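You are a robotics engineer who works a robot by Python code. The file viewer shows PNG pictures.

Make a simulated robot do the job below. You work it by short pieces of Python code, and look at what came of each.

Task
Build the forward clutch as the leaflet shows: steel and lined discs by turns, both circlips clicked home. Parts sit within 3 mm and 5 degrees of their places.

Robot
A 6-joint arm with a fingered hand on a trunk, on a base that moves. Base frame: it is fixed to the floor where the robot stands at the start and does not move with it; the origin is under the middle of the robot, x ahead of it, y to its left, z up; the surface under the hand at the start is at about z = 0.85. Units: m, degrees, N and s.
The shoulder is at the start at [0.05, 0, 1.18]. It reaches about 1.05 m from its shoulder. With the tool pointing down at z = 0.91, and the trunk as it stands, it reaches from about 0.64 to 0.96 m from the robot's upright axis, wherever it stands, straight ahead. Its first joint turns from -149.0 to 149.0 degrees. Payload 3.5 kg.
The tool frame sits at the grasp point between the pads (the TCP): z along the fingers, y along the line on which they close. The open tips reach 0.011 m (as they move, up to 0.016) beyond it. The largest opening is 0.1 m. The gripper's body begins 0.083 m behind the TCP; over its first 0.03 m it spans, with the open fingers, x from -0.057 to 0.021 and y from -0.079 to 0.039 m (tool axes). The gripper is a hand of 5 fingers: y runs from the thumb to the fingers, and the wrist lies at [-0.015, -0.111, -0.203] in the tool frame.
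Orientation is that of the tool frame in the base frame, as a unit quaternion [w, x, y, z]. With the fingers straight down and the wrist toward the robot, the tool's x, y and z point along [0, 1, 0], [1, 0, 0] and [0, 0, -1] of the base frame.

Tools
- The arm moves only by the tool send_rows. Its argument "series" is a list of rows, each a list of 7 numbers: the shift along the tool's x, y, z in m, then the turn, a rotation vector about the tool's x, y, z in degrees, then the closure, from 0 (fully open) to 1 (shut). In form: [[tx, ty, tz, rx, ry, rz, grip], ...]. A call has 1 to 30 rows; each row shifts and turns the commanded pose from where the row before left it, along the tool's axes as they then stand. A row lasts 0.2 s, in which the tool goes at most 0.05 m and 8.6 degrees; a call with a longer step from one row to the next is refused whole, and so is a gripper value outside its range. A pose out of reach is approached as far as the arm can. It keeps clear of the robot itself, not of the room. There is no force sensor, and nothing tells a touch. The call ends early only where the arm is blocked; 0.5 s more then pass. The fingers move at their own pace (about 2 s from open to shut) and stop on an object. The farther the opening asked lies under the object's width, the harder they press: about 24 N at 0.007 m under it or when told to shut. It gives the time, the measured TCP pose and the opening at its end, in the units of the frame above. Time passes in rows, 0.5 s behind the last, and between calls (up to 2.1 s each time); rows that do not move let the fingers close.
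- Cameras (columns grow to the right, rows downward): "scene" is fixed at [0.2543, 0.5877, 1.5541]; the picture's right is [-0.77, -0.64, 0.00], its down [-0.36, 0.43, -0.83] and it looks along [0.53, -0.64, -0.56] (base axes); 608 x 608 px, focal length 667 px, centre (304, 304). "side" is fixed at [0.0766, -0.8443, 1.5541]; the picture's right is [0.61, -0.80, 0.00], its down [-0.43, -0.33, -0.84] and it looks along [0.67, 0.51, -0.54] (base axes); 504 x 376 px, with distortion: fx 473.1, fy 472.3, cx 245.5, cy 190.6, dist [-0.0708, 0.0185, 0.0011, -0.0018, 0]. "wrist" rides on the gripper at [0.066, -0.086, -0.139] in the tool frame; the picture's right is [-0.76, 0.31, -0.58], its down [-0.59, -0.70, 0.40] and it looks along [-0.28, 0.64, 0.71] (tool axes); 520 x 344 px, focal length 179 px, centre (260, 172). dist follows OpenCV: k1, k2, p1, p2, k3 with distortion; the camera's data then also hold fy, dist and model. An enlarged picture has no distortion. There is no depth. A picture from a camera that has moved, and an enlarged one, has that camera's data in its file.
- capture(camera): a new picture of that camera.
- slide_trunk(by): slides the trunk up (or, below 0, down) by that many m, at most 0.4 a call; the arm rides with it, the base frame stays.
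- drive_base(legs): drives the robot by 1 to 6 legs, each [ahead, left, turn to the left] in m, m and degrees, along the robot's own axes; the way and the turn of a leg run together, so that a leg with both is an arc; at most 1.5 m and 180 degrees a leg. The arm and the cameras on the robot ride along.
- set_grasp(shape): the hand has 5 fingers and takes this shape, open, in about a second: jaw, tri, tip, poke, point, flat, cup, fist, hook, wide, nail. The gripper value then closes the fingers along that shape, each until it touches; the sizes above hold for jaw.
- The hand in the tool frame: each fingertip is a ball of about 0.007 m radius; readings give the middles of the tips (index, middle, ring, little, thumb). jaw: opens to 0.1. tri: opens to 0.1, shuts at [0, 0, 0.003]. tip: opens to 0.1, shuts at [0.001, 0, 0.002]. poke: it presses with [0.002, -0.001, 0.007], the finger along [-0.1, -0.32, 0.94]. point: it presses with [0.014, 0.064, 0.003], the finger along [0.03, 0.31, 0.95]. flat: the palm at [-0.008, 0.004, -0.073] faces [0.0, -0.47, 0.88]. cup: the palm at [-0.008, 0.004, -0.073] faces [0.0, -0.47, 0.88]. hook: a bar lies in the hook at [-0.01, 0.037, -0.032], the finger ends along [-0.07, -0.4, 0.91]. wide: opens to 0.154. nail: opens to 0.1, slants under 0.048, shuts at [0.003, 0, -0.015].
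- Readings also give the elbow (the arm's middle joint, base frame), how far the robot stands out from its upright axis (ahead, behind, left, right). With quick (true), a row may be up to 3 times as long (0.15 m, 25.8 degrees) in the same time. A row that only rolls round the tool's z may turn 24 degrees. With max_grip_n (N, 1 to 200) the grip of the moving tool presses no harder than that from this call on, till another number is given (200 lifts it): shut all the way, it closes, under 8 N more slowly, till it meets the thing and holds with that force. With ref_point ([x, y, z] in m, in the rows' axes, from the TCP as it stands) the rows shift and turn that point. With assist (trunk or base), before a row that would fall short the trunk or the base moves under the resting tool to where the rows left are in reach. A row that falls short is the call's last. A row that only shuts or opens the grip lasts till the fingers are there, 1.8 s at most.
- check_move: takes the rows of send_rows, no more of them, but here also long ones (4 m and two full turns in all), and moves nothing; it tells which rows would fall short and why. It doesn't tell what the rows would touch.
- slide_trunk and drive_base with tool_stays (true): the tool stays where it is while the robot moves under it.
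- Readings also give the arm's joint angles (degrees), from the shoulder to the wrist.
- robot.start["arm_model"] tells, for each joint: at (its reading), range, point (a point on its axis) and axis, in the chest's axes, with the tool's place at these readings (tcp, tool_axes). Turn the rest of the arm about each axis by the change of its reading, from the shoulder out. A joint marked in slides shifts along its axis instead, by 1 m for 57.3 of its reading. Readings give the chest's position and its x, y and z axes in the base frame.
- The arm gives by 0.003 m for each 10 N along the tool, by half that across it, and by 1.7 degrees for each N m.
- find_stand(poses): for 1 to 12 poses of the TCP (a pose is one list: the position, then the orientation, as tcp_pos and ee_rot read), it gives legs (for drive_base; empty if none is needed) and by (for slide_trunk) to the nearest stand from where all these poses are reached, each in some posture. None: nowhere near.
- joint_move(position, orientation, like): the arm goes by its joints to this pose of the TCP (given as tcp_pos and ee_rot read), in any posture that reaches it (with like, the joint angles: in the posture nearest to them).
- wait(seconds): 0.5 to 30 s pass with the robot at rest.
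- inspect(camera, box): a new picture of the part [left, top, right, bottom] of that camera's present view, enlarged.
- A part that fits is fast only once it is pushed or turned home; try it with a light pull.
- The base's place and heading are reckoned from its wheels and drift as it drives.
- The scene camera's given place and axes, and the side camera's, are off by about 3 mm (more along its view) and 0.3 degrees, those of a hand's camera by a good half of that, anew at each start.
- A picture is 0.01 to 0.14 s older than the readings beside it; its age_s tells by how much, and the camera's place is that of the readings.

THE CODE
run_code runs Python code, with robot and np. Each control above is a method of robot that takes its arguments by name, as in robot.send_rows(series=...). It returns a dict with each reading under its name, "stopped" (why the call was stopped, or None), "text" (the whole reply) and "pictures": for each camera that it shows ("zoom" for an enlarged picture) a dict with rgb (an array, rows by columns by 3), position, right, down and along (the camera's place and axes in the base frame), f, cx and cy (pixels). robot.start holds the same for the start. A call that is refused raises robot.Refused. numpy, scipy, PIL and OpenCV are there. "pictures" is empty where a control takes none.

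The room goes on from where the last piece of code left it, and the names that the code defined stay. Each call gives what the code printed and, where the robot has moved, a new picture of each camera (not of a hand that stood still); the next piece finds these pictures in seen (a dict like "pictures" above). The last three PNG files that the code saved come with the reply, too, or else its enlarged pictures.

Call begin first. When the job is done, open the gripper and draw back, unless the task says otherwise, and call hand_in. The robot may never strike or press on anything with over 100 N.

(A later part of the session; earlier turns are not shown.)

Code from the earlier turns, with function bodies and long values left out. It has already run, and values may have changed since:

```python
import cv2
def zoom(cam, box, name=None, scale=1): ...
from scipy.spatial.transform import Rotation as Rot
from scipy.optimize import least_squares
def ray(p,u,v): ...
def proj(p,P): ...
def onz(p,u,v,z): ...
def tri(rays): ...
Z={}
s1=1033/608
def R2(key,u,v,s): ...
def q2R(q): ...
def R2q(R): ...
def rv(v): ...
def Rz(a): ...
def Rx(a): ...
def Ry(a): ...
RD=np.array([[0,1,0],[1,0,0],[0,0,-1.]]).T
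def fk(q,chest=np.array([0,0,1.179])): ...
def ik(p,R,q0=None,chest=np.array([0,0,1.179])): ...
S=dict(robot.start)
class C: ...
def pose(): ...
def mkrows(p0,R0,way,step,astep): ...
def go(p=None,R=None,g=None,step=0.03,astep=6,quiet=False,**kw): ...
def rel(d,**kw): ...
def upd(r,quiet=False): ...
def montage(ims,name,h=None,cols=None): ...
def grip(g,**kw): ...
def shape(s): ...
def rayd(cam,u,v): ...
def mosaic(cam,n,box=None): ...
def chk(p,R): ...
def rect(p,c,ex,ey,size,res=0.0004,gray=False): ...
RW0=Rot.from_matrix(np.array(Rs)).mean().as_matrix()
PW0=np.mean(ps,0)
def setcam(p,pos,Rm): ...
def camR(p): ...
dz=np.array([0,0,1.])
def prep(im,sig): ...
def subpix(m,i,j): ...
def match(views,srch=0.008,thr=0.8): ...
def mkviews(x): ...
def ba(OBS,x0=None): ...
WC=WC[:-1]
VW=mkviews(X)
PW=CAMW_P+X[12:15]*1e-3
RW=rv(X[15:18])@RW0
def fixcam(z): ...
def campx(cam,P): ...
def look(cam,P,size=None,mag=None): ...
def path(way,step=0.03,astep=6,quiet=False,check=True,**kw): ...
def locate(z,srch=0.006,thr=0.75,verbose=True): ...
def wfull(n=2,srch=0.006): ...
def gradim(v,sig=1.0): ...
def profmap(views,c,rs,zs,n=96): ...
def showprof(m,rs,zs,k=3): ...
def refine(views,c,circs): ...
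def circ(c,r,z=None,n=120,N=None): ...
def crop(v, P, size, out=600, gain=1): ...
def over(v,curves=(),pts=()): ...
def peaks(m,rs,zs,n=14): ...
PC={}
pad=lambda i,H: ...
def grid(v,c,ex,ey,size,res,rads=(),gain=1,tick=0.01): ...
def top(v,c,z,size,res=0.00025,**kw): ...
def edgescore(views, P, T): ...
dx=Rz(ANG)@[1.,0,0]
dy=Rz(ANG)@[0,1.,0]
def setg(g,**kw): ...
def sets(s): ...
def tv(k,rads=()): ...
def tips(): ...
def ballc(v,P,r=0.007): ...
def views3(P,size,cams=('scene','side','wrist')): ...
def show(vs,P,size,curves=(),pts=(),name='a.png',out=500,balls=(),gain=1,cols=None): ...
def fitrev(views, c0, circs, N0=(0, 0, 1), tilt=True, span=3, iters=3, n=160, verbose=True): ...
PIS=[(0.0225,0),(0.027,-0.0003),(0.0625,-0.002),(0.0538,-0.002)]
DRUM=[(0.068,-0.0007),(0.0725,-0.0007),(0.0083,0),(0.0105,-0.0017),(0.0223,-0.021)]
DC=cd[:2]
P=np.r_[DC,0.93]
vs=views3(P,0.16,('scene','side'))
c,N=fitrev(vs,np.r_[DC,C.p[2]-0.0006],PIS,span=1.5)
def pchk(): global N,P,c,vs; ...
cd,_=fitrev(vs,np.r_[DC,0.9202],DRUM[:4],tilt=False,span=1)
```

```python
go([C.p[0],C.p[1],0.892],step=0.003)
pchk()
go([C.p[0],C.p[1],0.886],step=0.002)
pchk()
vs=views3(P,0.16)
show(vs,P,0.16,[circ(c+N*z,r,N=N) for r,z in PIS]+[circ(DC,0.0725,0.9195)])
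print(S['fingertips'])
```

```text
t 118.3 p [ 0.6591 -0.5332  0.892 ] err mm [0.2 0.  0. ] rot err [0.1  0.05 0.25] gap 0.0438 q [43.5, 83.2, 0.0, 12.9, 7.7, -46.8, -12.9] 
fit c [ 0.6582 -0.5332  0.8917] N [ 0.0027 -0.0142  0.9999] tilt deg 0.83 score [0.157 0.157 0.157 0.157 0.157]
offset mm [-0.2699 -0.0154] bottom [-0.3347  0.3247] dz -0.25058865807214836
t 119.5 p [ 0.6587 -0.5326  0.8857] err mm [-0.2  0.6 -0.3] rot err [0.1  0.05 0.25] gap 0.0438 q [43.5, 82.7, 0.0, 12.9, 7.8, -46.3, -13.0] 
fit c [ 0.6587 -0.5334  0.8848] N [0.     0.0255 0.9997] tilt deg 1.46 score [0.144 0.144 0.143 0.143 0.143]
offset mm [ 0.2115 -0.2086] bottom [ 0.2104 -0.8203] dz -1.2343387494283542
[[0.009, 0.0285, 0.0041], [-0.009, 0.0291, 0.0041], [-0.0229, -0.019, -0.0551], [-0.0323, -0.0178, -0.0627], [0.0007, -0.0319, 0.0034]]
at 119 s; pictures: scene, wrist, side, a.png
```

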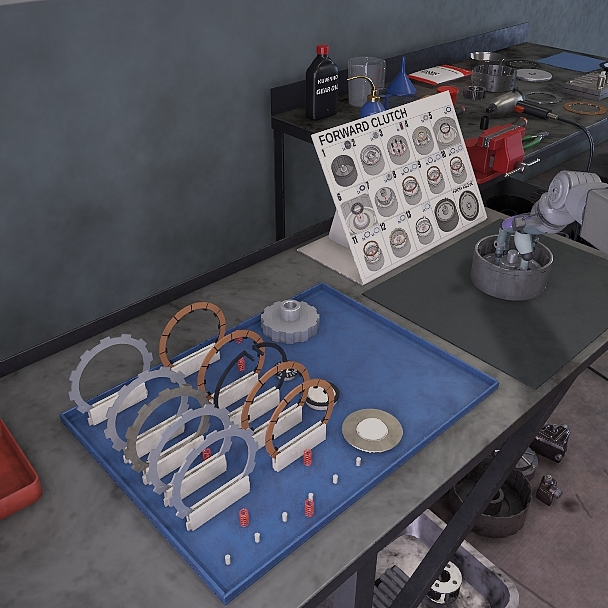

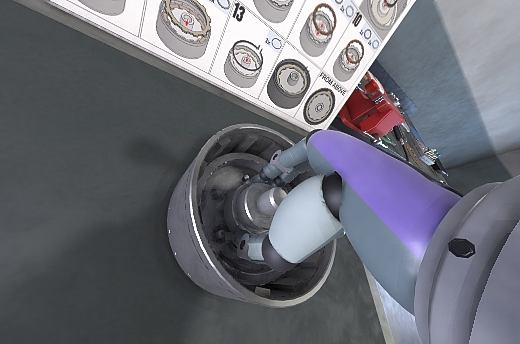

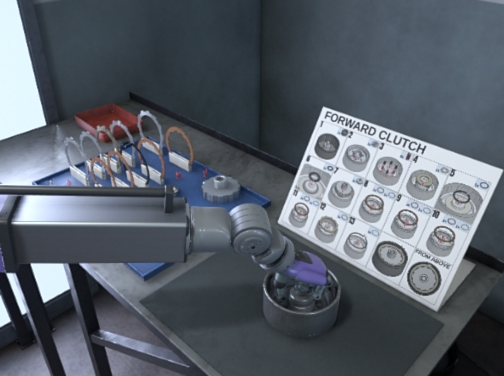

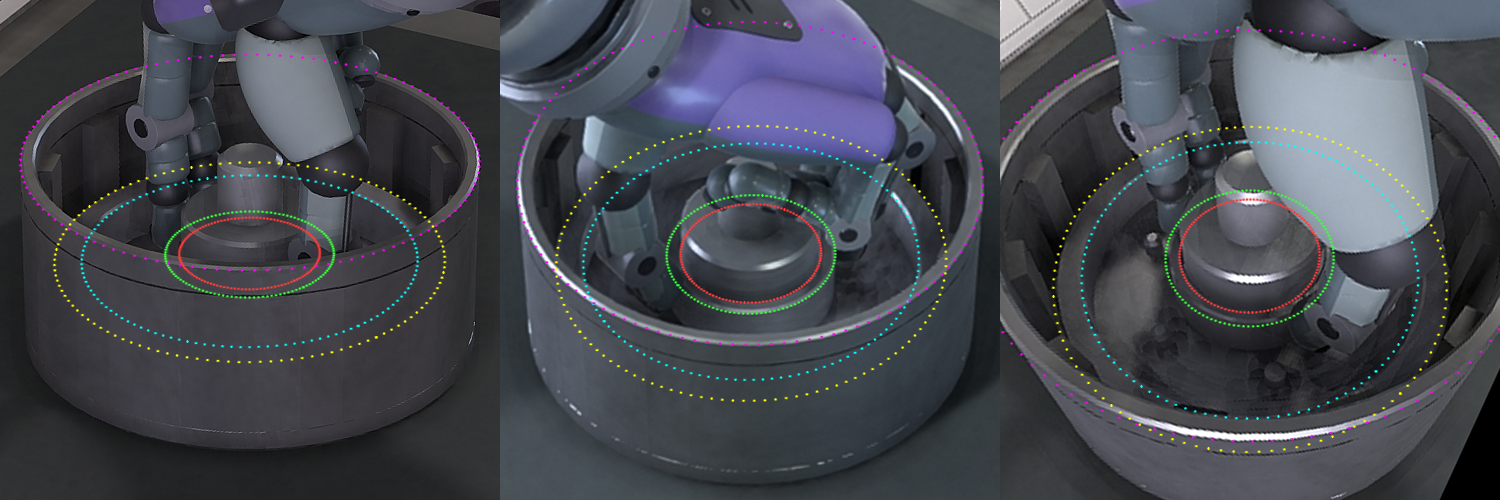

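```python
rel([0,0,-0.002],step=0.001)
t=setg(0.43);print(S['finger_gap'],t.tolist())
go([C.p[0],C.p[1],0.95],step=0.008)
sets('tip');setg(0.8)
RO=Rz(-38)@RD
def overdrum(h=1.0,R=None,d=(0,0)):
    R=RO if R is None else R
    p=np.r_[DC+d,0]-R@PW;p[2]=h
    return go(p,R)
print(np.r_[DC,0]-RO@PW,chk(np.r_[DC,1.0]-RO@PW*[1,1,0],RO))
```

```text
t 120.4 p [ 0.6585 -0.5325  0.8854] err mm [-0.4  0.7  1.4] rot err [0.15 0.21 0.25] gap 0.044 q [43.5, 82.6, 0.0, 13.0, 7.7, -46.3, -12.9] 
0.0569 [[0.0095, 0.0358, 0.0042], [-0.0078, 0.036, 0.0036], [-0.0233, -0.0171, -0.0415], [-0.0335, -0.0164, -0.0519], [0.0004, -0.037, 0.0029]]
t 124.2 p [ 0.6585 -0.5317  0.9489] err mm [-0.4  1.5 -1.1] rot err [0.1  0.05 0.25] gap 0.0558 q [43.5, 87.9, 0.0, 12.6, 7.2, -51.4, -12.0] 
[ 0.6849 -0.638  -0.138 ] (array([ 47.2,  91.6,   0. ,  17.9,   6.7, -55.2, -11.2]), 0.0)
at 127 s; pictures: scene, wrist, side
```

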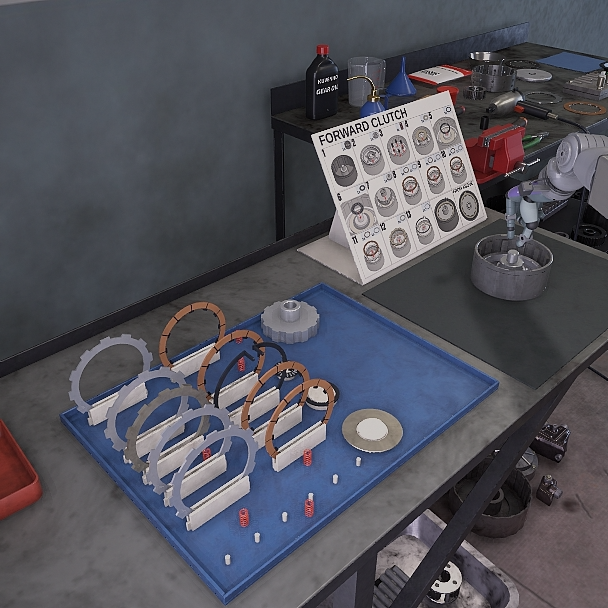

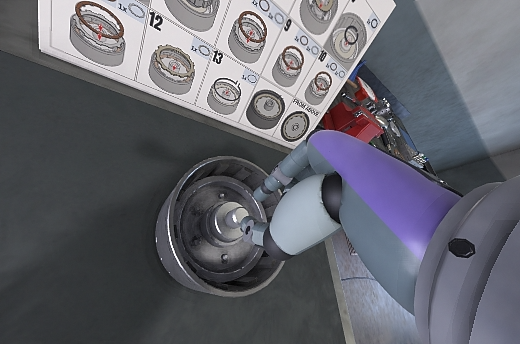

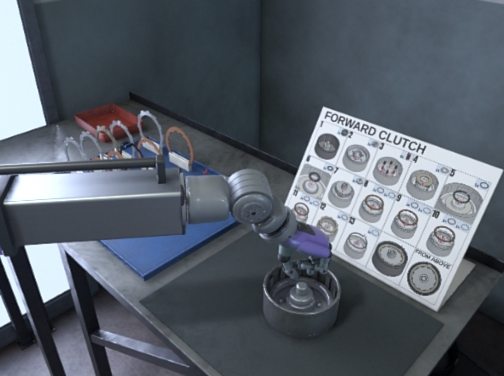

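```python
RO=Rz(-45)@Ry(14)@RD
def overdrum(h=1.13,R=None,d=(0,0),**kw):
    R=RO if R is None else R
    p=np.r_[DC+d,h]-R@PW
    if C.p[2]<p[2]-0.005: go([C.p[0],C.p[1],p[2]],quiet=True)
    return go(p,R,**kw)
print(np.r_[DC,1.13]-RO@PW,chk(np.r_[DC,1.13]-RO@PW,RO))
overdrum()
def drumviews():
    w0=locate(fixcam(mosaic('wrist',2,box=(0,0,335,344))))
    z=look('wrist',np.r_[DC,0.90],0.21)
    z=setcam(z,w0['position'],camR(w0))
    return [look('scene',np.r_[DC,0.9],0.19),look('side',np.r_[DC,0.9],0.19),z]
vs=drumviews()
cd,_=fitrev(vs,np.r_[DC,0.9202],DRUM,tilt=False,span=1)
c,N=fitrev(vs[1:],np.r_[DC,0.8843],PIS,span=1.5)
montage([top(vs[2],DC,0.874,0.16,gain=1.6,rads=[0.0375]),top(vs[1],DC,0.874,0.16,gain=1.4,rads=[0.0375])],'a.png')
```

```text
[ 0.6466 -0.6151  0.9755] (array([ 47. ,  91.3,   0. ,  18.3,   0.8, -68.4,  -2.1]), 0.0)
t 129.3 p [ 0.6464 -0.6151  0.9751] err mm [-0.2 -0.  -0.4] rot err [ 0.07 -0.05  0.01] gap 0.0205 q [47.0, 91.4, 0.0, 18.2, 0.9, -68.4, -2.2] 
locate n 8 res 0.25 tool-cmd mm [-0.09 -0.55 -0.95] deg [ 0.12 -0.13  0.16]
fit c [ 0.6586 -0.5335  0.92  ] N [0. 0. 1.] tilt deg 0.0 score [0.273 0.273 0.273 0.273 0.273]
fit c [ 0.6585 -0.5338  0.8849] N [ 0.0055 -0.002   1.    ] tilt deg 0.33 score [0.244 0.244 0.244 0.244 0.244]
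at 129 s; pictures: scene, wrist, side, a.png
```

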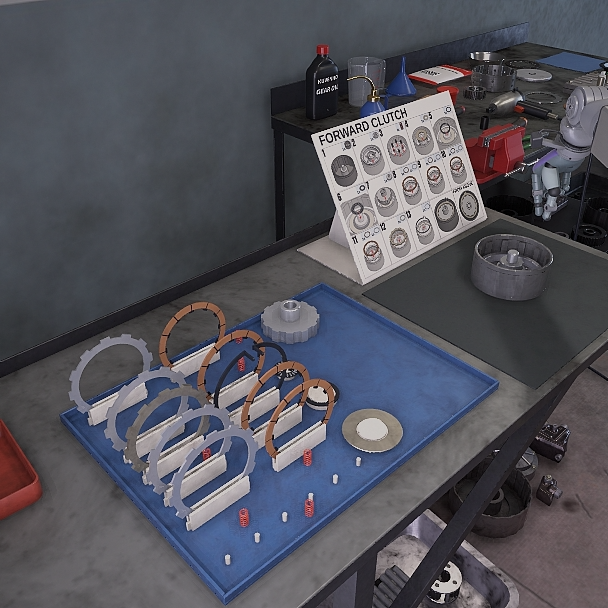

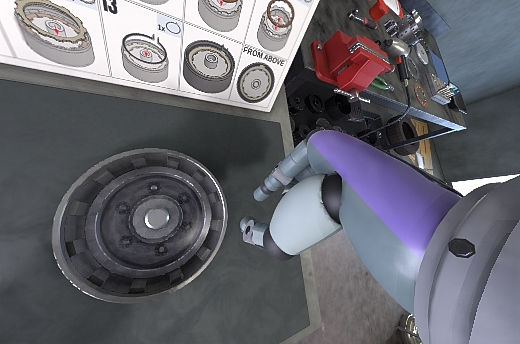

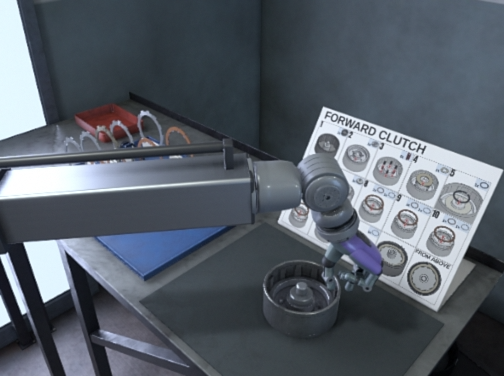

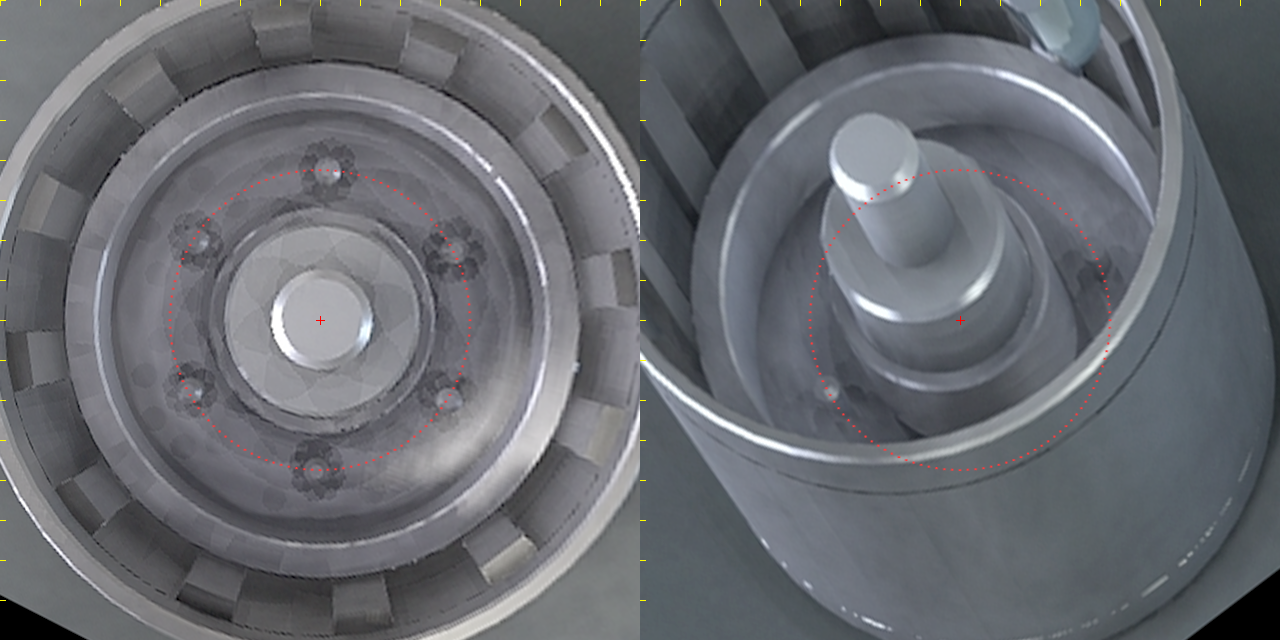

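```python
PEGA=-2.2;PEGC=np.array([0.6585,-0.5335])
go([0.66,-0.50,1.09],Rz(-30)@RD,quiet=True)
RT=Rz(-7.3)@Ry(14)@RD
p=np.array([0.765,0.15,1.21])-RT@PW;print(p,chk(p,RT))
go(p,RT,step=0.04)
w1=locate(fixcam(mosaic('wrist',4,box=(0,40,300,344))))
w1s=look('side',[0.77,0.13,0.89],0.3)
montage([top(w1,[0.765,0.12],0.876,(0.36,0.42),0.0004)],'a.png')
```

```text
[0.8056 0.0779 1.0555] (array([ -5.8,  98. ,   0. ,  13. ,  -5.2, -75.7,  13.4]), 0.0)
t 135.3 p [0.8047 0.0791 1.0561] err mm [-0.9  1.2  0.6] rot err [0.19 0.07 0.17] gap 0.0205 q [-5.6, 98.2, 0.0, 12.9, -4.8, -75.8, 13.0] 
locate: few 0
at 135 s; pictures: scene, wrist, side, a.png
```

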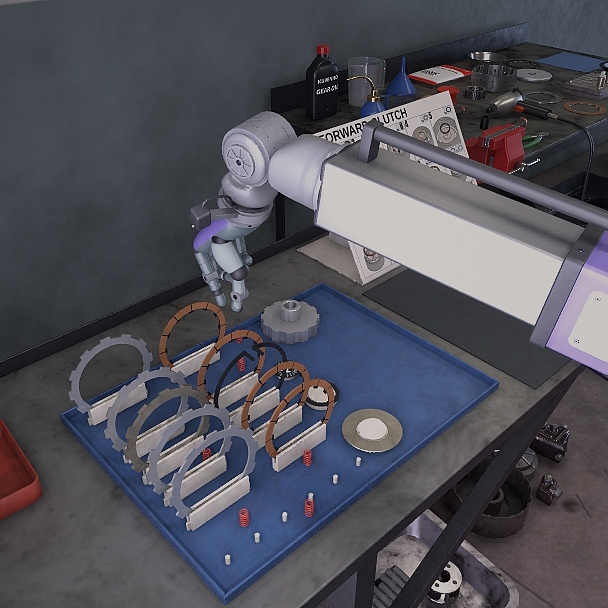

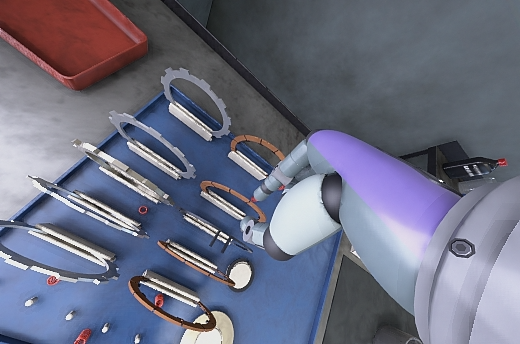

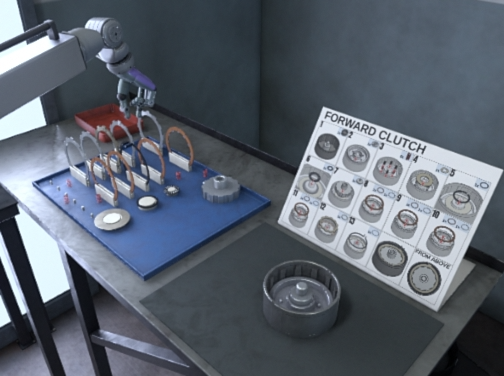

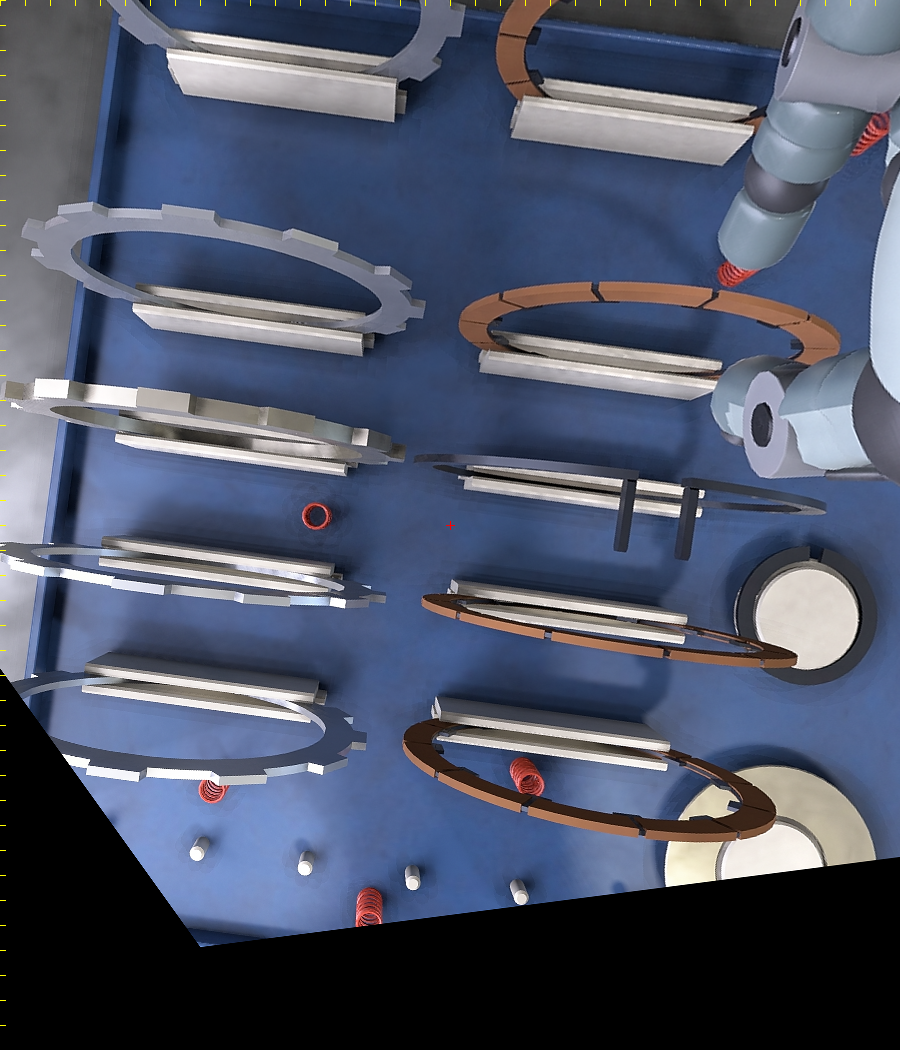

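```python
SP={}
for n,a,b,a2,b2 in [(1,(277,575),(281,506),(281,642),(288,541)),(2,(615,527),(263,605),(615,591),(270,645)),(3,(606,267),(469,597),(606,329),(473,637))]:
    SP[n]=tri([R2('s_scene',*a,s1),R2('r_side',*b,2)])[0];print(n,SP[n],tri([R2('s_scene',*a2,s1),R2('r_side',*b2,2)]))
for n,a,b in [(4,(836,310),(497,227)),(5,(825,186),(638,213))]:
    SP[n]=tri([R2('r_scene',*a,s1),R2('t_side',*b,2)])[0];print(n,SP[n])
SP[6]=np.array([0.7686,0.1736,0.876])
HM_TRI=[[(10,27,-80,9),(9.5,20,-37,8),(9,14,-13,7.5),(8.5,11,3,7)],[(-15,28,-80,9),(-12,36,-33,8),(-10,21,-8,7.5),(-9,11,3.5,7)],[(-35,22,-82,9),(-30,24,-36,8),(-26,-2,-40,7.5),(-23.5,-17,-41,7)],[(-52,12,-88,9),(-45,18,-46,8),(-38,-2,-48,7.5),(-33.5,-16,-49,7)],[(0,-28,-100,15),(0,-35,-70,16),(0,-36,-49,11),(0,-25,-17,10),(0,-12.5,2.7,7)]]
def spheres(HM):
    o=[]
    for f in HM:
        f=np.array(f,float)
        for a,b in zip(f[:-1],f[1:]): o+=[a+(b-a)*t for t in np.linspace(0,1,7)]
    return np.array(o)*1e-3
def sd_ring(P,c,r0,r1,z1,z0=0.85):
    r=np.linalg.norm(P[:,:2]-c,axis=1);a=np.maximum(r0-r,r-r1);b=np.maximum(P[:,2]-z1,z0-P[:,2])
    return np.where((a>0)&(b>0),np.hypot(a,b),np.maximum(a,b))
ENV=[(-1,.0105,.9202),(-1,.0223,.9002),(-1,.027,.8845),(.054,.063,.8825),(.063,.07,.911),(.0675,.073,.9202)]
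def clear(HM,p,R,env=ENV):
    s=spheres(HM);P=p+s[:,:3]@R.T
    return min((sd_ring(P,DC,*e)-s[:,3]).min() for e in env)*1000
GP=np.array([0,0.0015,0.0032])
peg=lambda k: PEGC+0.0375*np.array([np.cos(np.radians(PEGA+60*k)),np.sin(np.radians(PEGA+60*k))])
print('yaw rel. to peg angle; clearance for tilt -15,0,15')
for a in range(0,360,15):
    out=[]
    for tl in [-15,0,15]:
        R=Rz(PEGA+a)@RD@Ry(tl);out.append(round(clear(HM_TRI,np.r_[peg(0),0.8878]-R@GP,R),1))
    print(a,out,end=' | ')
for yaw in range(-180,60,20): print(yaw,chk(np.r_[DC,0.89],Rz(yaw)@RD))
```

```text
1 [0.6575 0.2145 0.8758] (array([0.6567, 0.2166, 0.8557]), [0.001001095845399685, 0.0010010958453997103])
2 [0.6043 0.1516 0.8761] (array([0.6033, 0.1531, 0.8552]), [0.00023017747670671469, 0.0002301774767064819])
3 [0.6604 0.0871 0.8763] (array([0.6591, 0.0888, 0.8555]), [0.0002619758203752808, 0.00026197582037535083])
4 [0.8702 0.0003 0.8767]
5 [ 0.9258 -0.0508  0.8772]
yaw rel. to peg angle; clearance for tilt -15,0,15
0 [np.float64(-10.9), np.float64(-11.9), np.float64(-10.9)] | 15 [np.float64(-12.9), np.float64(-10.5), np.float64(-10.5)] | 30 [np.float64(-10.5), np.float64(-9.2), np.float64(-11.1)] | 45 [np.float64(-7.5), np.float64(-8.3), np.float64(-10.6)] | 60 [np.float64(-2.8), np.float64(-7.6), np.float64(-10.6)] | 75 [np.float64(-0.1), np.float64(-4.4), np.float64(-10.0)] | 90 [np.float64(-3.1), np.float64(-2.1), np.float64(-8.2)] | 105 [np.float64(-6.1), np.float64(-3.4), np.float64(-6.9)] | 120 [np.float64(-8.3), np.float64(-5.0), np.float64(-9.5)] | 135 [np.float64(-9.1), np.float64(-7.1), np.float64(-9.3)] | 150 [np.float64(-8.5), np.float64(-9.0), np.float64(-11.0)] | 165 [np.float64(-9.9), np.float64(-10.5), np.float64(-11.5)] | 180 [np.float64(-11.2), np.float64(-11.0), np.float64(-11.2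)] | 195 [np.float64(-11.5), np.float64(-11.6), np.float64(-11.7)] | 210 [np.float64(-10.9), np.float64(-11.0), np.float64(-15.4)] | 225 [np.float64(-9.1), np.float64(-10.5), np.float64(-12.6)] | 240 [np.float64(-7.8), np.float64(-7.1), np.float64(-10.3)] | 255 [np.float64(-4.1), np.float64(-4.0), np.float64(-9.4)] | 270 [np.float64(-0.7), np.float64(-2.7), np.float64(-7.6)] | 285 [np.float64(-2.7), np.float64(0.1), np.float64(-5.8)] | 300 [np.float64(-4.0), np.float64(-0.1), np.float64(-4.2)] | 315 [np.float64(-4.3), np.float64(-4.5), np.float64(-7.8)] | 330 [np.float64(-6.8), np.float64(-8.5), np.float64(-10.7)] | 345 [np.float64(-10.7), np.float64(-10.5), np.float64(-12.9)] | -180 (array([ 35.5,  84.9,   0. ,  19. , -22.5, -97.8, 141.2]), 3.211)
-160 (array([ 34.1,  84.3,   0. ,  19. , -30.3, -95.5, 124. ]), 1.965)
-140 (array([ 33.3,  83.9,   0. ,  19. , -35.4, -92.3, 107.3]), 0.506)
-120 (array([ 33.4,  83.6,   0. ,  17.5, -37.3, -82.9,  91.2]), 0.0)
-100 (array([ 34.4,  83.3,   0. ,  15.4, -35.7, -70.1,  74.1]), 0.0)
-80 (array([ 36.5,  83. ,   0. ,  13.8, -29.2, -58. ,  53.6]), 0.0)
-60 (array([ 39.4,  82.9,   0. ,  12.9, -16.3, -48.9,  27.6]), 0.0)
-40 (array([ 42.6,  82.9,   0. ,  12.9,   2.2, -45.9,  -3.6]), 0.0)
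-20 (array([ 45.5,  83. ,   0. ,  13.7,  19.6, -50.5, -33.7]), 0.0)
0 (array([ 47.7,  83.3,   0. ,  15.2,  30.8, -60.3, -57.8]), 0.0)
20 (array([ 48.9,  83.6,   0. ,  17.3,  36.1, -72.3, -76.8]), 0.0)
40 (array([ 49.1,  83.8,   0. ,  19. ,  37.2, -82.9, -93.2]), 0.329)
at 135 s; pictures: none, as the robot has not moved
```

```python
HM_TIP=[[(10,27,-80,9),(5,23,-36,8),(2,16.5,-13,7.5),(0.5,14,3,7)],[(-15,28,-80,9),(-12,31,-31.6,8),(-10,3,-33,7.5),(-9,-12,-32,7)]]+HM_TRI[2:4]+[[(0,-28,-100,15),(0,-35,-70,16),(0,-37,-49,11),(0,-27,-17,10),(0,-14,2.7,7)]]
for nm,HM,G,zz in [('tri',HM_TRI,GP,0.889),('tip',HM_TIP,np.array([0,0,0.003]),0.888)]:
    print(nm)
    for a in list(range(45,136,15))+list(range(225,316,15)):
        out=[]
        for tl in [-25,-15,0,15,25]:
            R=Rz(PEGA+a)@RD@Ry(tl);out.append(float(round(clear(HM,np.r_[peg(0),zz]-R@G,R),1)))
        print(a,out,end=' | ')
    print()
go([0.66,0.2,1.06],Rz(-40)@RD)
```

```text
tri
45 [-7.8, -6.7, -7.9, -10.6, -10.0] | 60 [-4.0, -2.1, -7.0, -10.2, -11.0] | 75 [0.3, 0.3, -4.0, -10.0, -10.7] | 90 [-4.2, -2.6, -1.2, -7.3, -9.7] | 105 [-7.8, -5.6, -2.3, -6.3, -8.6] | 120 [-9.9, -7.9, -5.0, -9.1, -9.7] | 135 [-10.1, -8.3, -6.5, -9.3, -12.0] | 225 [-11.9, -9.1, -9.8, -12.2, -13.4] | 240 [-9.6, -6.9, -7.1, -9.7, -10.9] | 255 [-8.4, -3.7, -2.8, -8.2, -11.8] | 270 [-5.9, -0.2, -1.8, -6.4, -11.5] | 285 [-6.8, -2.2, 0.7, -4.6, -10.1] | 300 [-7.7, -3.3, 0.6, -3.0, -8.5] | 315 [-7.6, -3.6, -4.0, -6.8, -8.2] | 
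tip
45 [-9.0, -7.5, -5.6, -9.5, -10.2] | 60 [-4.5, -1.8, -5.5, -9.5, -10.5] | 75 [1.7, 3.2, -2.9, -9.9, -9.7] | 90 [3.1, 5.8, -1.2, -6.2, -10.6] | 105 [-1.3, 1.4, -1.2, -6.9, -9.3] | 120 [-6.2, -2.6, -4.3, -9.4, -10.2] | 135 [-9.6, -6.0, -7.3, -9.4, -12.1] | 225 [-12.0, -9.2, -7.2, -9.9, -13.6] | 240 [-10.2, -7.9, -4.1, -10.0, -10.4] | 255 [-9.0, -4.3, -0.2, -8.5, -11.7] | 270 [-4.5, 0.5, 2.0, -6.9, -12.7] | 285 [-6.2, -0.1, 3.1, -5.0, -10.9] | 300 [-7.0, -2.0, -0.1, -3.8, -9.3] | 315 [-7.0, -3.2, -4.5, -7.8, -9.0] | 
t 137.3 p [0.6581 0.2006 1.0615] err mm [-1.9  0.6  1.5] rot err [ 0.2  -0.16  0.16] gap 0.0205 q [-26.7, 98.4, 0.0, 5.7, -33.6, -82.8, 66.2]
at 137 s; pictures: scene, wrist, side
```

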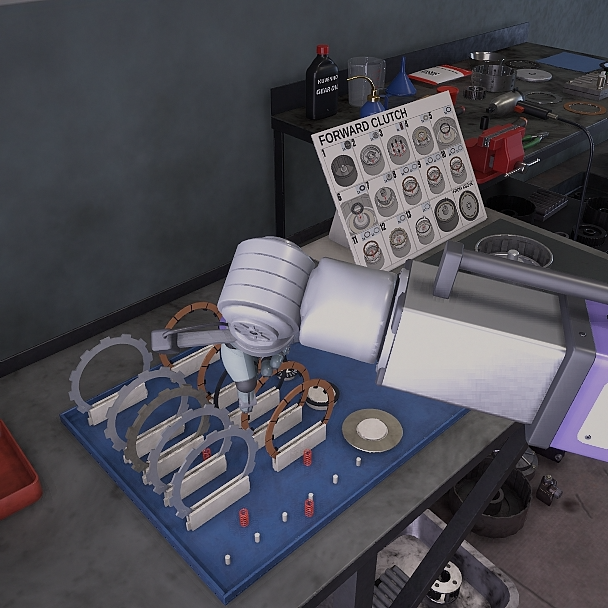

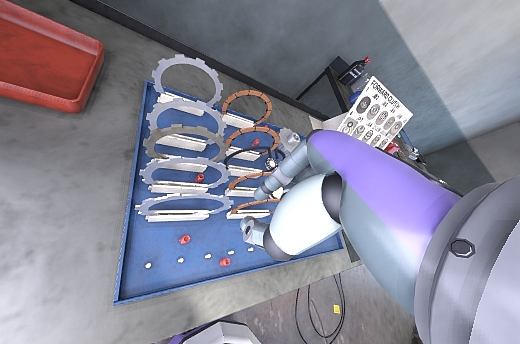

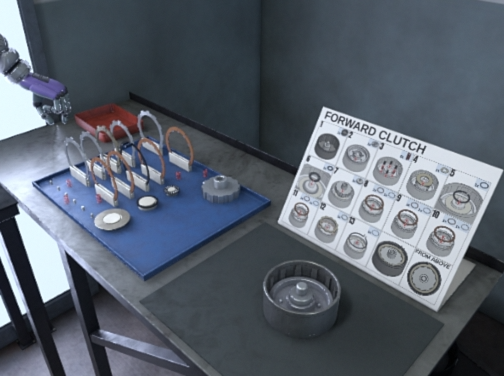

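```python
def px2(u,v):
    P=np.array([0.765+(525-v)*0.0004,0.12+(450-u)*0.0004,0.876]);o=w1['position'];return (o+(P-o)*(o[2]-0.882)/(o[2]-0.876))[:2]
RACK={n:px2(*uv) for n,uv in dict(S1=(201,692),S2=(218,563),PP=(233,441),S3=(250,311),S4=(284,57),L1=(554,741),L2=(571,614),CC=(585,490),L3=(605,359),L4=(640,102)).items()}
for n,c in RACK.items(): print(n,c,round(c@dx[:2],4),round(c@dy[:2],4))
STAND={n:n for n in RACK}
BODY=[[(10,27,-80,11),(8,-20,-108,17)],[(-15,28,-80,11),(-15,-20,-108,20)],[(-35,22,-82,11),(-33,-20,-108,18)],[(-52,12,-88,11),(-42,-25,-110,17)]]
for a in np.arange(0,360,30):
    e=np.cos(np.radians(a))*np.array([1,0,0])+np.sin(np.radians(a))*np.array([0,.8,-.6])
    BODY.append([tuple(np.array([-15,-55,-128])+37*e)+(11,),tuple(np.array([-15,-85,-168])+37*e)+(11,)])
BODY+=[[(66,-86,-139,22),(75,-100,-160,22)],[(-15,-111,-203,58),(-15,-111,-203,58)]]
def sd_box(P,c,h):
    q=np.abs(np.stack([(P-c)@dx,(P-c)@dy,(P-c)@dz],1))-h
    return np.linalg.norm(np.maximum(q,0),axis=1)+np.minimum(q.max(1),0)
def sd_disc(P,c,r0,r1,t):
    d=P-c;r=np.hypot(d@dy,d@dz);a=np.maximum(r0-r,r-r1);b=np.abs(d@dx)-t/2
    return np.where((a>0)&(b>0),np.hypot(a,b),np.maximum(a,b))
ROUND={'hub':[(-1,.0515,.878),(-1,.018,.902)],'retainer':[(-1,.0435,.868)],'circlip':[(-1,.0295,.868)],'bearing':[(-1,.021,.868)]}
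SPR_LEFT={1,2,3,4,5,6}
def trayclear(HM,p,R,skip=(),which=False):
    s=spheres(HM+BODY);P=p+s[:,:3]@R.T;o={}
    for n,c in RACK.items():
        o['rack'+n]=(sd_box(P,np.r_[c,0.868],[0.008,0.049,0.014])-s[:,3]).min()
        k=STAND.get(n)
        if k and k not in skip:
            o[k]=(sd_disc(P,np.r_[c,0.9165 if k[0]=='L' else 0.922],0.0485 if k[0]=='L' else 0.052,0.0625 if k[0]=='L' else 0.068,0.009 if k=='PP' else 0.007)-s[:,3]).min()
            if k=='CC': o['ears']=(sd_box(P,np.r_[c,0.985]-dx*0.011,[0.012,0.014,0.006])-s[:,3]).min()
    for n,l in ROUND.items():
        if n not in skip: o[n]=min((sd_ring(P,PC[n][:2],*e)-s[:,3]).min() for e in l)
    for n in SPR_LEFT:
        if n not in skip: o[n]=(sd_ring(P,SP[n][:2],-1,.0055,.876)-s[:,3]).min()
    o['floor']=(P[:,2]-0.854-s[:,3]).min()
    k=min(o,key=o.get)
    return (k,round(o[k]*1000,1)) if which else o[k]*1000
HM_TIPO=[[(10,27,-80,9),(5,25,-36,8),(2,20,-13,7.5),(0.5,18,3,7)]]+HM_TIP[1:4]+[[(0,-28,-100,15),(0,-36,-70,16),(0,-39,-49,11),(0,-31,-17,10),(0,-18,2.7,7)]]
G=np.array([0,0,0.003])
for n in SP:
    for tl in [-14,-6]:
        res=[]
        for yaw in range(-150,50,10):
            R=Rz(yaw)@RD@Ry(tl);p=np.r_[SP[n][:2],0.8725]-R@G
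            cl=min(trayclear(HM_TIPO,p+[0,0,h],R,skip=(n,'S2') if n==6 else (n,)) for h in np.arange(0,0.125,0.01))
            if cl>-1: res.append((yaw,int(cl),'' if chk(p,R)[1]<0.01 and chk(p,R)[0][5]>-95 else 'x'))
        print(n,tl,res)
```

```text
S1 [0.6994 0.2183] 0.666 0.3054
S2 [0.7501 0.2117] 0.7171 0.3053
PP [0.798  0.2058] 0.7654 0.3055
S3 [0.8491 0.1991] 0.8169 0.3054
S4 [0.9488 0.1857] 0.9175 0.3048
L1 [0.6802 0.0797] 0.6645 0.1655
L2 [0.73  0.073] 0.7148 0.1652
CC [0.7787 0.0675] 0.7639 0.1659
L3 [0.8302 0.0597] 0.8159 0.1647
L4 [0.9312 0.0459] 0.9178 0.1638
1 -14 []
1 -6 [(-100, 0, 'x'), (-90, 3, 'x'), (-80, 0, 'x')]
2 -14 [(-70, 11, 'x'), (-60, 11, ''), (-50, 11, ''), (-40, 11, ''), (-30, 11, ''), (-20, 11, ''), (-10, 11, ''), (0, 11, ''), (10, 11, ''), (20, 11, 'x'), (30, 11, 'x'), (40, 11, 'x')]
2 -6 [(-150, 0, 'x'), (-140, 2, 'x'), (-130, 9, 'x'), (-120, 6, 'x'), (-90, 0, 'x'), (-80, 11, 'x'), (-70, 11, ''), (-60, 11, ''), (-50, 11, ''), (-40, 11, ''), (-30, 11, ''), (-20, 11, ''), (-10, 11, ''), (0, 11, ''), (10, 11, 'x'), (20, 11, 'x'), (30, 11, 'x'), (40, 11, '')]
3 -14 []
3 -6 []
4 -14 [(-90, 3, 'x'), (-80, 5, 'x'), (-70, 0, 'x')]
4 -6 [(-90, 2, 'x'), (-80, 0, 'x'), (30, 0, ''), (40, 2, '')]
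5 -14 [(-150, 3, 'x'), (-140, 3, 'x'), (-130, 4, 'x'), (-120, 6, 'x'), (-110, 5, 'x'), (-100, 0, 'x'), (-30, 1, ''), (-20, 5, ''), (-10, 4, ''), (20, 0, '')]
5 -6 [(-130, 0, 'x'), (-120, 4, 'x'), (-40, 4, ''), (-30, 10, ''), (-20, 11, ''), (-10, 11, ''), (0, 11, ''), (10, 11, ''), (20, 11, ''), (30, 7, ''), (40, 3, '')]
6 -14 []
6 -6 []
at 137 s; pictures: none, as the robot has not moved
```

```python
def ik2(p,R):
    az=-np.degrees(np.arctan2(p[1],p[0]));best=None
    for q0 in ([az,85,0,10,0,-55,0],[az,85,0,10,-35,-70,75],[az,85,0,10,35,-70,-75]):
        q,e=ik(np.array(p),R,q0)
        if best is None or e<best[1]: best=(q,e)
        if e<0.01: break
    return np.round(best[0]).astype(int).tolist(),round(best[1],2)
for n in [1,3,4,6]:
    res=[]
    for yaw in range(-150,70,10):
        for tl in range(-40,41,8):
          for tx in [0,-8,8]:
            R=Rz(yaw)@RD@Rx(tx)@Ry(tl);p=np.r_[SP[n][:2],0.8725]-R@G
            sk=(n,'S2') if n==6 else (n,)
            cl=trayclear(HM_TIPO,p,R,skip=sk)
            if cl>-1:
                res.append((round(cl,1),yaw,tl,tx,trayclear(HM_TIPO,p,R,skip=sk,which=True)[0],p,R))
    res.sort(key=lambda r:-r[0]+abs(r[3])*0.3+abs(r[2]+10)*0.05)
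    print(n)
    for r in res[:7]: print('  ',float(r[0]),r[1:5],ik2(r[5],r[6]))
```

```text
1
   11.5 (-100, 0, 0, 'floor') ([-28, 82, 0, 13, -29, -105, 126], 0.0)
   11.5 (-90, 0, 0, 'floor') ([-29, 81, 0, 12, -32, -100, 118], 0.0)
   11.6 (-120, 8, 0, 'floor') ([-28, 82, 0, 14, -26, -109, 148], 0.0)
   11.6 (-110, 8, 0, 'floor') ([-29, 81, 0, 13, -30, -105, 140], 0.0)
   11.6 (-100, 8, 0, 'floor') ([-30, 81, 0, 11, -33, -100, 132], 0.0)
   11.6 (-90, 8, 0, 'floor') ([-30, 81, 0, 10, -35, -94, 124], 0.0)
   11.6 (-80, 8, 0, 'floor') ([-30, 81, 0, 9, -37, -88, 116], 0.0)
3
   4.8 (-100, 16, 0, 'rackL1') ([-20, 79, 0, 7, -39, -88, 130], 0.0)
   4.3 (-100, 8, 0, 'rackL1') ([-19, 80, 0, 9, -35, -94, 124], 0.0)
   4.8 (-100, 24, 0, 'rackL1') ([-22, 78, 0, 6, -43, -83, 137], 0.0)
   4.9 (-100, 32, 0, 'rackL1') ([-23, 76, 0, 5, -48, -79, 145], 0.0)
   4.9 (-100, 40, 0, 'rackL1') ([-24, 74, 0, 5, -54, -75, 154], 0.0)
   2.8 (-90, 8, 0, 'rackL1') ([-19, 80, 0, 7, -37, -87, 116], 0.0)
   2.8 (-90, 16, 0, 'rackL1') ([-20, 79, 0, 6, -40, -82, 123], 0.0)
4
   11.7 (10, 40, 0, 'L4') ([12, 78, 0, 17, 53, -61, -28], 0.0)
   9.5 (10, 32, 0, 'L4') ([11, 79, 0, 16, 46, -58, -28], 0.0)
   9.5 (0, 40, 0, 'hub') ([11, 78, 0, 15, 52, -53, -21], 0.0)
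   8.9 (-80, -8, 8, 'floor') ([-6, 84, 0, 19, -30, -85, 85], 0.7)
   7.9 (10, 24, 0, 'L4') ([9, 80, 0, 15, 38, -55, -26], 0.0)
   7.2 (10, 16, 0, 'L3') ([7, 81, 0, 15, 30, -51, -24], 0.0)
   7.9 (0, 32, 0, 'L3') ([10, 79, 0, 15, 43, -50, -18], 0.0)
6
   -0.9 (-120, 16, -8, 'PP') ([-24, 81, 0, 19, -39, -109, 145], 0.0)
at 137 s; pictures: none, as the robot has not moved
```

```python
for sk in [('S2',),('PP',),('S2','CC'),('PP','CC'),('S2','L2'),('S2','S1'),('PP','S3'),('S2','PP'),('S2','PP','CC'),('CC','L2'),('CC','L3')]:
    res=[];sk2=(6,)+sk
    for yaw in range(-180,180,10):
        for tl in range(-32,33,4):
          for tx in [0,-8,8,-16,16]:
            R=Rz(yaw)@RD@Rx(tx)@Ry(tl);p=np.r_[SP[6][:2],0.8735]-R@G
            w_=trayclear(HM_TIPO,p,R,skip=sk2,which=True)
            res.append((float(w_[1]),yaw,tl,tx,w_[0]))
    res.sort(key=lambda r:-r[0]+abs(r[3])*0.2)
    print(sk,res[:3])
```

```text
('S2',) [(1.1, -100, 4, 0, 'S1'), (0.1, -120, 12, 0, 'PP'), (1.7, -100, 4, -8, 'PP')]
('PP',) [(3.0, 80, 4, 16, 'S2'), (1.4, 90, 4, 8, 'CC'), (-1.9, -80, -28, 0, 'rackPP')]
('S2', 'CC') [(1.1, -100, 4, 0, 'S1'), (0.1, -120, 12, 0, 'PP'), (1.7, -100, 4, -8, 'PP')]
('PP', 'CC') [(3.0, 80, 4, 0, 'S2'), (2.5, 90, 4, 0, 'S2'), (1.5, 70, 4, 0, 'S2')]
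('S2', 'L2') [(1.1, -100, 4, 0, 'S1'), (0.1, -120, 12, 0, 'PP'), (1.7, -100, 4, -8, 'PP')]
('S2', 'S1') [(4.6, -100, 8, 0, 'L2'), (4.6, -100, 12, 0, 'L2'), (4.5, -100, 16, 0, 'rackS2')]
('PP', 'S3') [(6.3, 80, 8, 16, 'rackPP'), (5.1, 80, 12, 16, 'rackPP'), (5.0, 90, 8, 16, 'rackS2')]
('S2', 'PP') [(6.5, -100, 0, 0, 'L2'), (5.3, -100, -4, 0, 'CC'), (6.6, -100, 0, -8, 'rackPP')]
('S2', 'PP', 'CC') [(7.0, 80, 0, 0, 'L2'), (6.7, -100, -4, 0, 'rackPP'), (6.5, -100, 0, 0, 'L2')]
('CC', 'L2') [(-4.4, -110, 32, -16, 'S1'), (-7.4, -60, 20, 8, 'S1'), (-5.9, -100, 32, -16, 'S1')]
('CC', 'L3') [(-4.4, -110, 32, -16, 'S1'), (-5.9, -100, 32, -16, 'S1'), (-8.0, -120, 32, -8, 'S2')]
at 137 s; pictures: none, as the robot has not moved
```

```python
SL,SR=0.022,0.0057
def redmask(im):
    f=cv2.GaussianBlur(im.astype(np.float32),(0,0),0.7)+4
    return (f[...,0]>1.45*f[...,1])&(f[...,0]>1.25*f[...,2])&(f[...,0]>45)&(f[...,2]>0.72*f[...,1])
def fitspring(views,c0,N0=(0,0,1.),free=False,verbose=True):
    c0=np.array(c0,float);N0=np.array(N0,float);D=[]
    th=np.arange(32)*2*np.pi/32;dirs=np.stack([np.cos(th),np.sin(th)],1)
    for v in views:
        c=crop(v,c0,0.04,267);m=redmask(c['rgb'])
        mm=cv2.dilate(m.astype(np.uint8),np.ones((13,13),np.uint8));n,lab,st,ce=cv2.connectedComponentsWithStats(mm)
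        if n<2: continue
        k=1+np.argmax(st[1:,4]);yy,xx=np.nonzero(m&(lab==k))
        if len(xx)<300: continue
        D.append((c,np.percentile(np.stack([xx,yy],1)@dirs.T+0.5*dirs.sum(1),99.8,axis=0)))
    def mk(x):
        N=N0+np.array([x[3],x[4],0])/SL/1000;N/=np.linalg.norm(N)
        return c0+x[:3]*1e-3,N,(SL+x[5]*1e-3 if free else SL),(SR+x[6]*1e-3 if free else SR)
    def f(x):
        c,N,L,r=mk(x);P=np.vstack([circ(c+N*L/2,r,n=32,N=N),circ(c-N*L/2,r,n=32,N=N)]);o=[]
        for v,h in D:
            e=((proj(v,P)@dirs.T).max(0)-h)*0.15/0.25
            o.append(np.where(e>0,np.sqrt(np.log1p(e*e)),np.sign(e)*np.sqrt(4*np.log1p(e*e/4))))
        return np.r_[np.concatenate(o),x/5]
    s=min((least_squares(f,x0) for x0 in np.r_[np.zeros((1,7)),np.random.default_rng(0).normal(size=(5,7))]),key=lambda s:s.cost)
    c,N,L,r=mk(s.x)
    if verbose: print('spring n',len(D),'top',c+N*L/2,'bot',c-N*L/2,'tilt',np.round(np.degrees(np.arccos(N[2])),1),'cost',round(s.cost,1),(L,r) if free else '')
    return c,N
def sprc(c,N): return [circ(c+N*SL/2,SR,n=24,N=N),circ(c-N*SL/2,SR,n=24,N=N)]
n=2;R=Rz(-20)@RD@Ry(-14)
go([0.60,0.15,1.04],R)
setg(0.78)
go(np.r_[SP[n][:2],0.895]-R@G,R,step=0.02)
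P=np.r_[SP[n][:2],0.865];vs=[look(c,P+[0,0,0.01],0.06) for c in ['scene','side','wrist']]
c,N=fitspring(vs,P,free=True)
show(vs,P+[0,0,0.015],0.065,sprc(c,N),balls=tips()[[0,4]],out=450)
print(S['fingertips'])
```

```text
t 138.8 p [0.5986 0.1509 1.0406] err mm [-1.4  0.9  0.6] rot err [ 0.15 -0.01  0.06] gap 0.0205 q [-25.7, 97.0, 0.0, 1.6, -35.0, -79.1, 42.2] 
t 141.5 p [0.6022 0.154  0.9   ] err mm [-2.4  1.8  2.1] rot err [ 0.13 -0.02 -0.03] gap 0.0221 q [-25.8, 81.2, 0.0, 2.0, -37.9, -66.5, 52.1] 
spring n 3 top [0.6058 0.1526 0.8758] bot [0.6037 0.1521 0.8554] tilt 6.1 cost 79.2 (np.float64(0.02054889903019519), np.float64(0.005273251309585702))
[[0.0003, 0.0181, 0.0039], [-0.0094, -0.0123, -0.0311], [-0.0237, -0.0159, -0.0414], [-0.0331, -0.0155, -0.0486], [-0.0002, -0.0181, 0.003]]
at 141 s; pictures: scene, wrist, side, a.png
```

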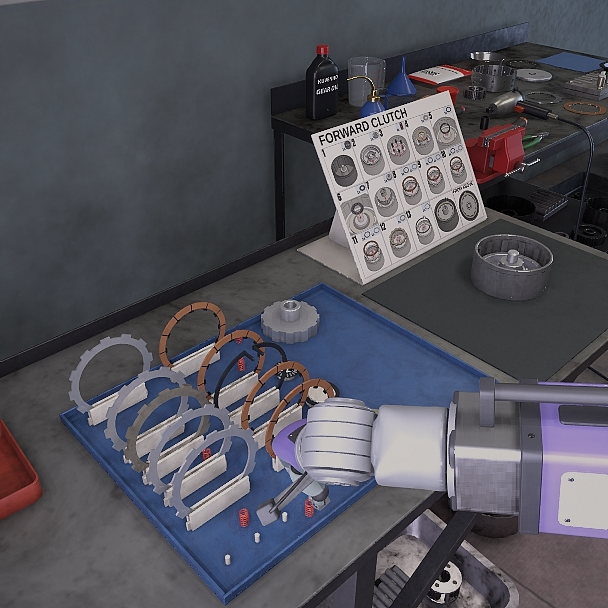

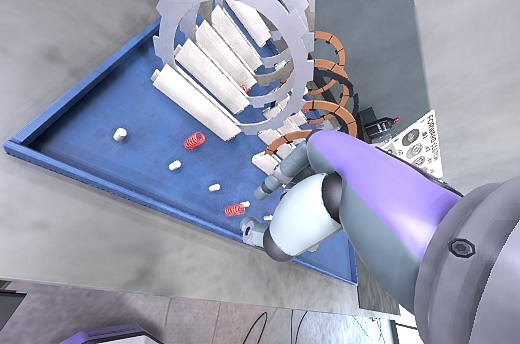

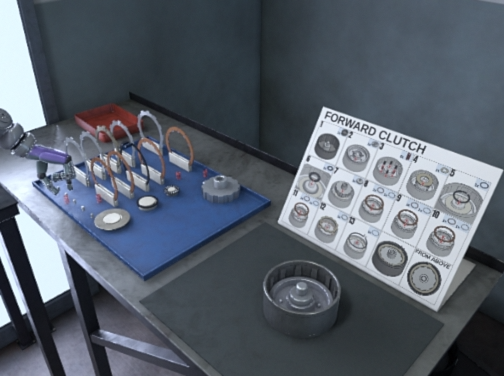

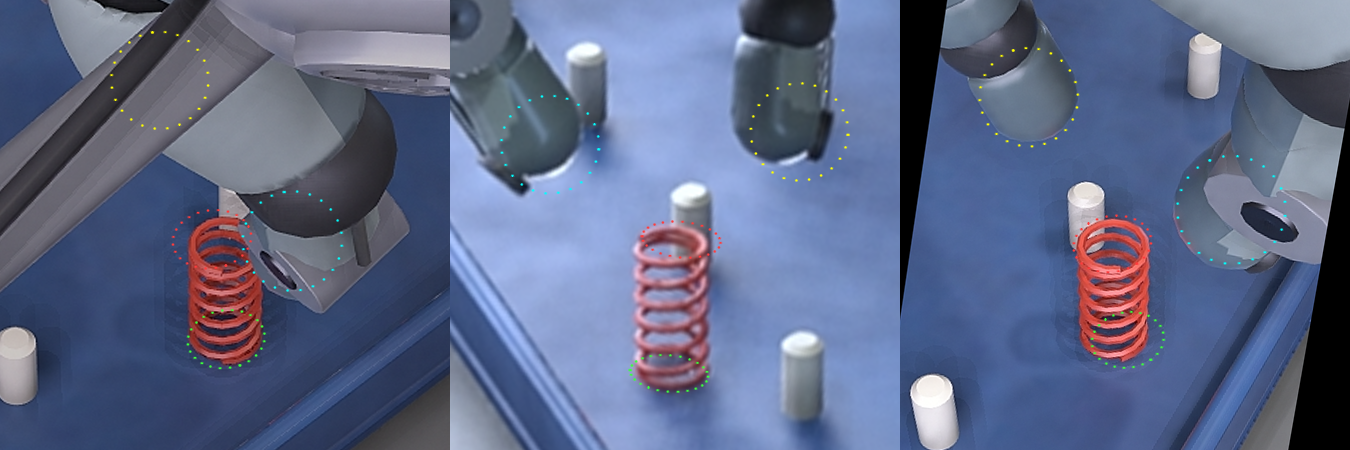

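```python
E=[]
for w_,v in zip(WC,VW[2:]):
    Rt=camR(v)@RW.T;pt=v['position']-Rt@PW
    Rc=camR(w_)@RW0.T;pcm=w_['position']-Rc@PW0
    pm,Rm=w_['meas']
    ro=lambda A:Rot.from_matrix(A@Rt.T).as_rotvec(degrees=True)
    E.append(np.r_[(pm-pt)*1000,(pcm-pt)*1000,(w_['position']-v['position'])*1000,ro(Rm),ro(Rc)])
E=np.array(E);print(np.round(E,2));print(E.mean(0).round(2));print(E.std(0).round(2))
for i in range(4):
    setg(0.78+0.00*i);z=robot.capture(camera='wrist')['pictures']['wrist'];print((pose()[0]-C.p)*1000,(z['position']-C.R@PW0-C.p)*1000,S['fingertips'][0],S['fingertips'][4])
```

```text
[[-1.09 -0.7  -0.3  -0.14  0.53  0.06 -0.58 -0.62  1.52 -0.01 -0.06 -0.06 -0.02 -0.08 -0.05]
 [ 0.85 -0.46 -0.35  1.35 -0.74 -0.06  0.47 -1.6   1.65  0.04  0.12 -0.11  0.05  0.02 -0.06]
 [-0.12  0.55 -0.16  1.63 -0.48  0.28  0.73 -0.17  1.72 -0.1   0.15 -0.1  -0.11  0.   -0.24]
 [ 0.88  0.36  0.79  1.22 -0.43 -0.54  0.54 -1.31  1.09  0.12 -0.05 -0.07 -0.02  0.07 -0.02]
 [-0.2  -0.26 -0.01 -1.56  0.19 -0.16 -1.36 -0.82  1.64  0.11  0.24 -0.13 -0.06  0.17 -0.08]
 [ 0.11  1.49  0.3   0.02  0.12  0.23 -0.29 -1.17  1.85  0.05 -0.03  0.08  0.05 -0.03 -0.06]
 [ 0.32  1.04  0.19  0.01  0.79  0.07  0.62 -0.01  1.9  -0.16  0.02 -0.15 -0.07  0.15 -0.18]
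 [ 0.74  1.09 -1.39 -0.6  -0.01  0.54 -0.12 -0.81  2.28 -0.1   0.07 -0.18 -0.09  0.1  -0.15]
 [-0.03  0.21  0.18 -0.44 -0.66 -1.16 -1.75 -1.4   0.37 -0.04 -0.07 -0.02 -0.03 -0.03  0.1 ]
 [-0.22  1.19 -0.01  0.58 -0.44 -0.53 -0.9  -0.73  0.55 -0.01  0.02 -0.08 -0.03  0.06 -0.08]
 [ 0.37  2.6  -0.54  0.03 -1.09 -0.48 -0.45 -0.94  1.91  0.14 -0.02  0.13  0.11  0.05  0.11]
 [ 0.07 -0.72 -0.44 -0.61 -1.33  0.13 -0.56 -3.16  0.65  0.13  0.03 -0.07 -0.02  0.17 -0.1 ]]
[ 0.14  0.53 -0.14  0.12 -0.3  -0.13 -0.31 -1.06  1.43  0.01  0.04 -0.06 -0.02  0.05 -0.07]
[0.53 0.96 0.51 0.89 0.61 0.45 0.76 0.78 0.59 0.1  0.09 0.09 0.06 0.08 0.1 ]
[-2.3511  1.6618  2.0891] [-2.2944 -0.4057  3.2001] [0.0003, 0.0181, 0.0039] [-0.0002, -0.0181, 0.003]
[-2.4511  1.6618  2.0891] [-2.2944 -0.4057  3.2001] [0.0003, 0.0181, 0.0039] [-0.0002, -0.0181, 0.003]
[-2.4511  1.7618  2.0891] [-2.2944 -0.4057  3.2001] [0.0003, 0.0181, 0.0039] [-0.0002, -0.0181, 0.003]
[-2.4511  1.7618  2.0891] [-2.2944 -0.4057  3.2001] [0.0003, 0.0181, 0.0039] [-0.0002, -0.0181, 0.003]
at 143 s; pictures: scene, wrist, side
```

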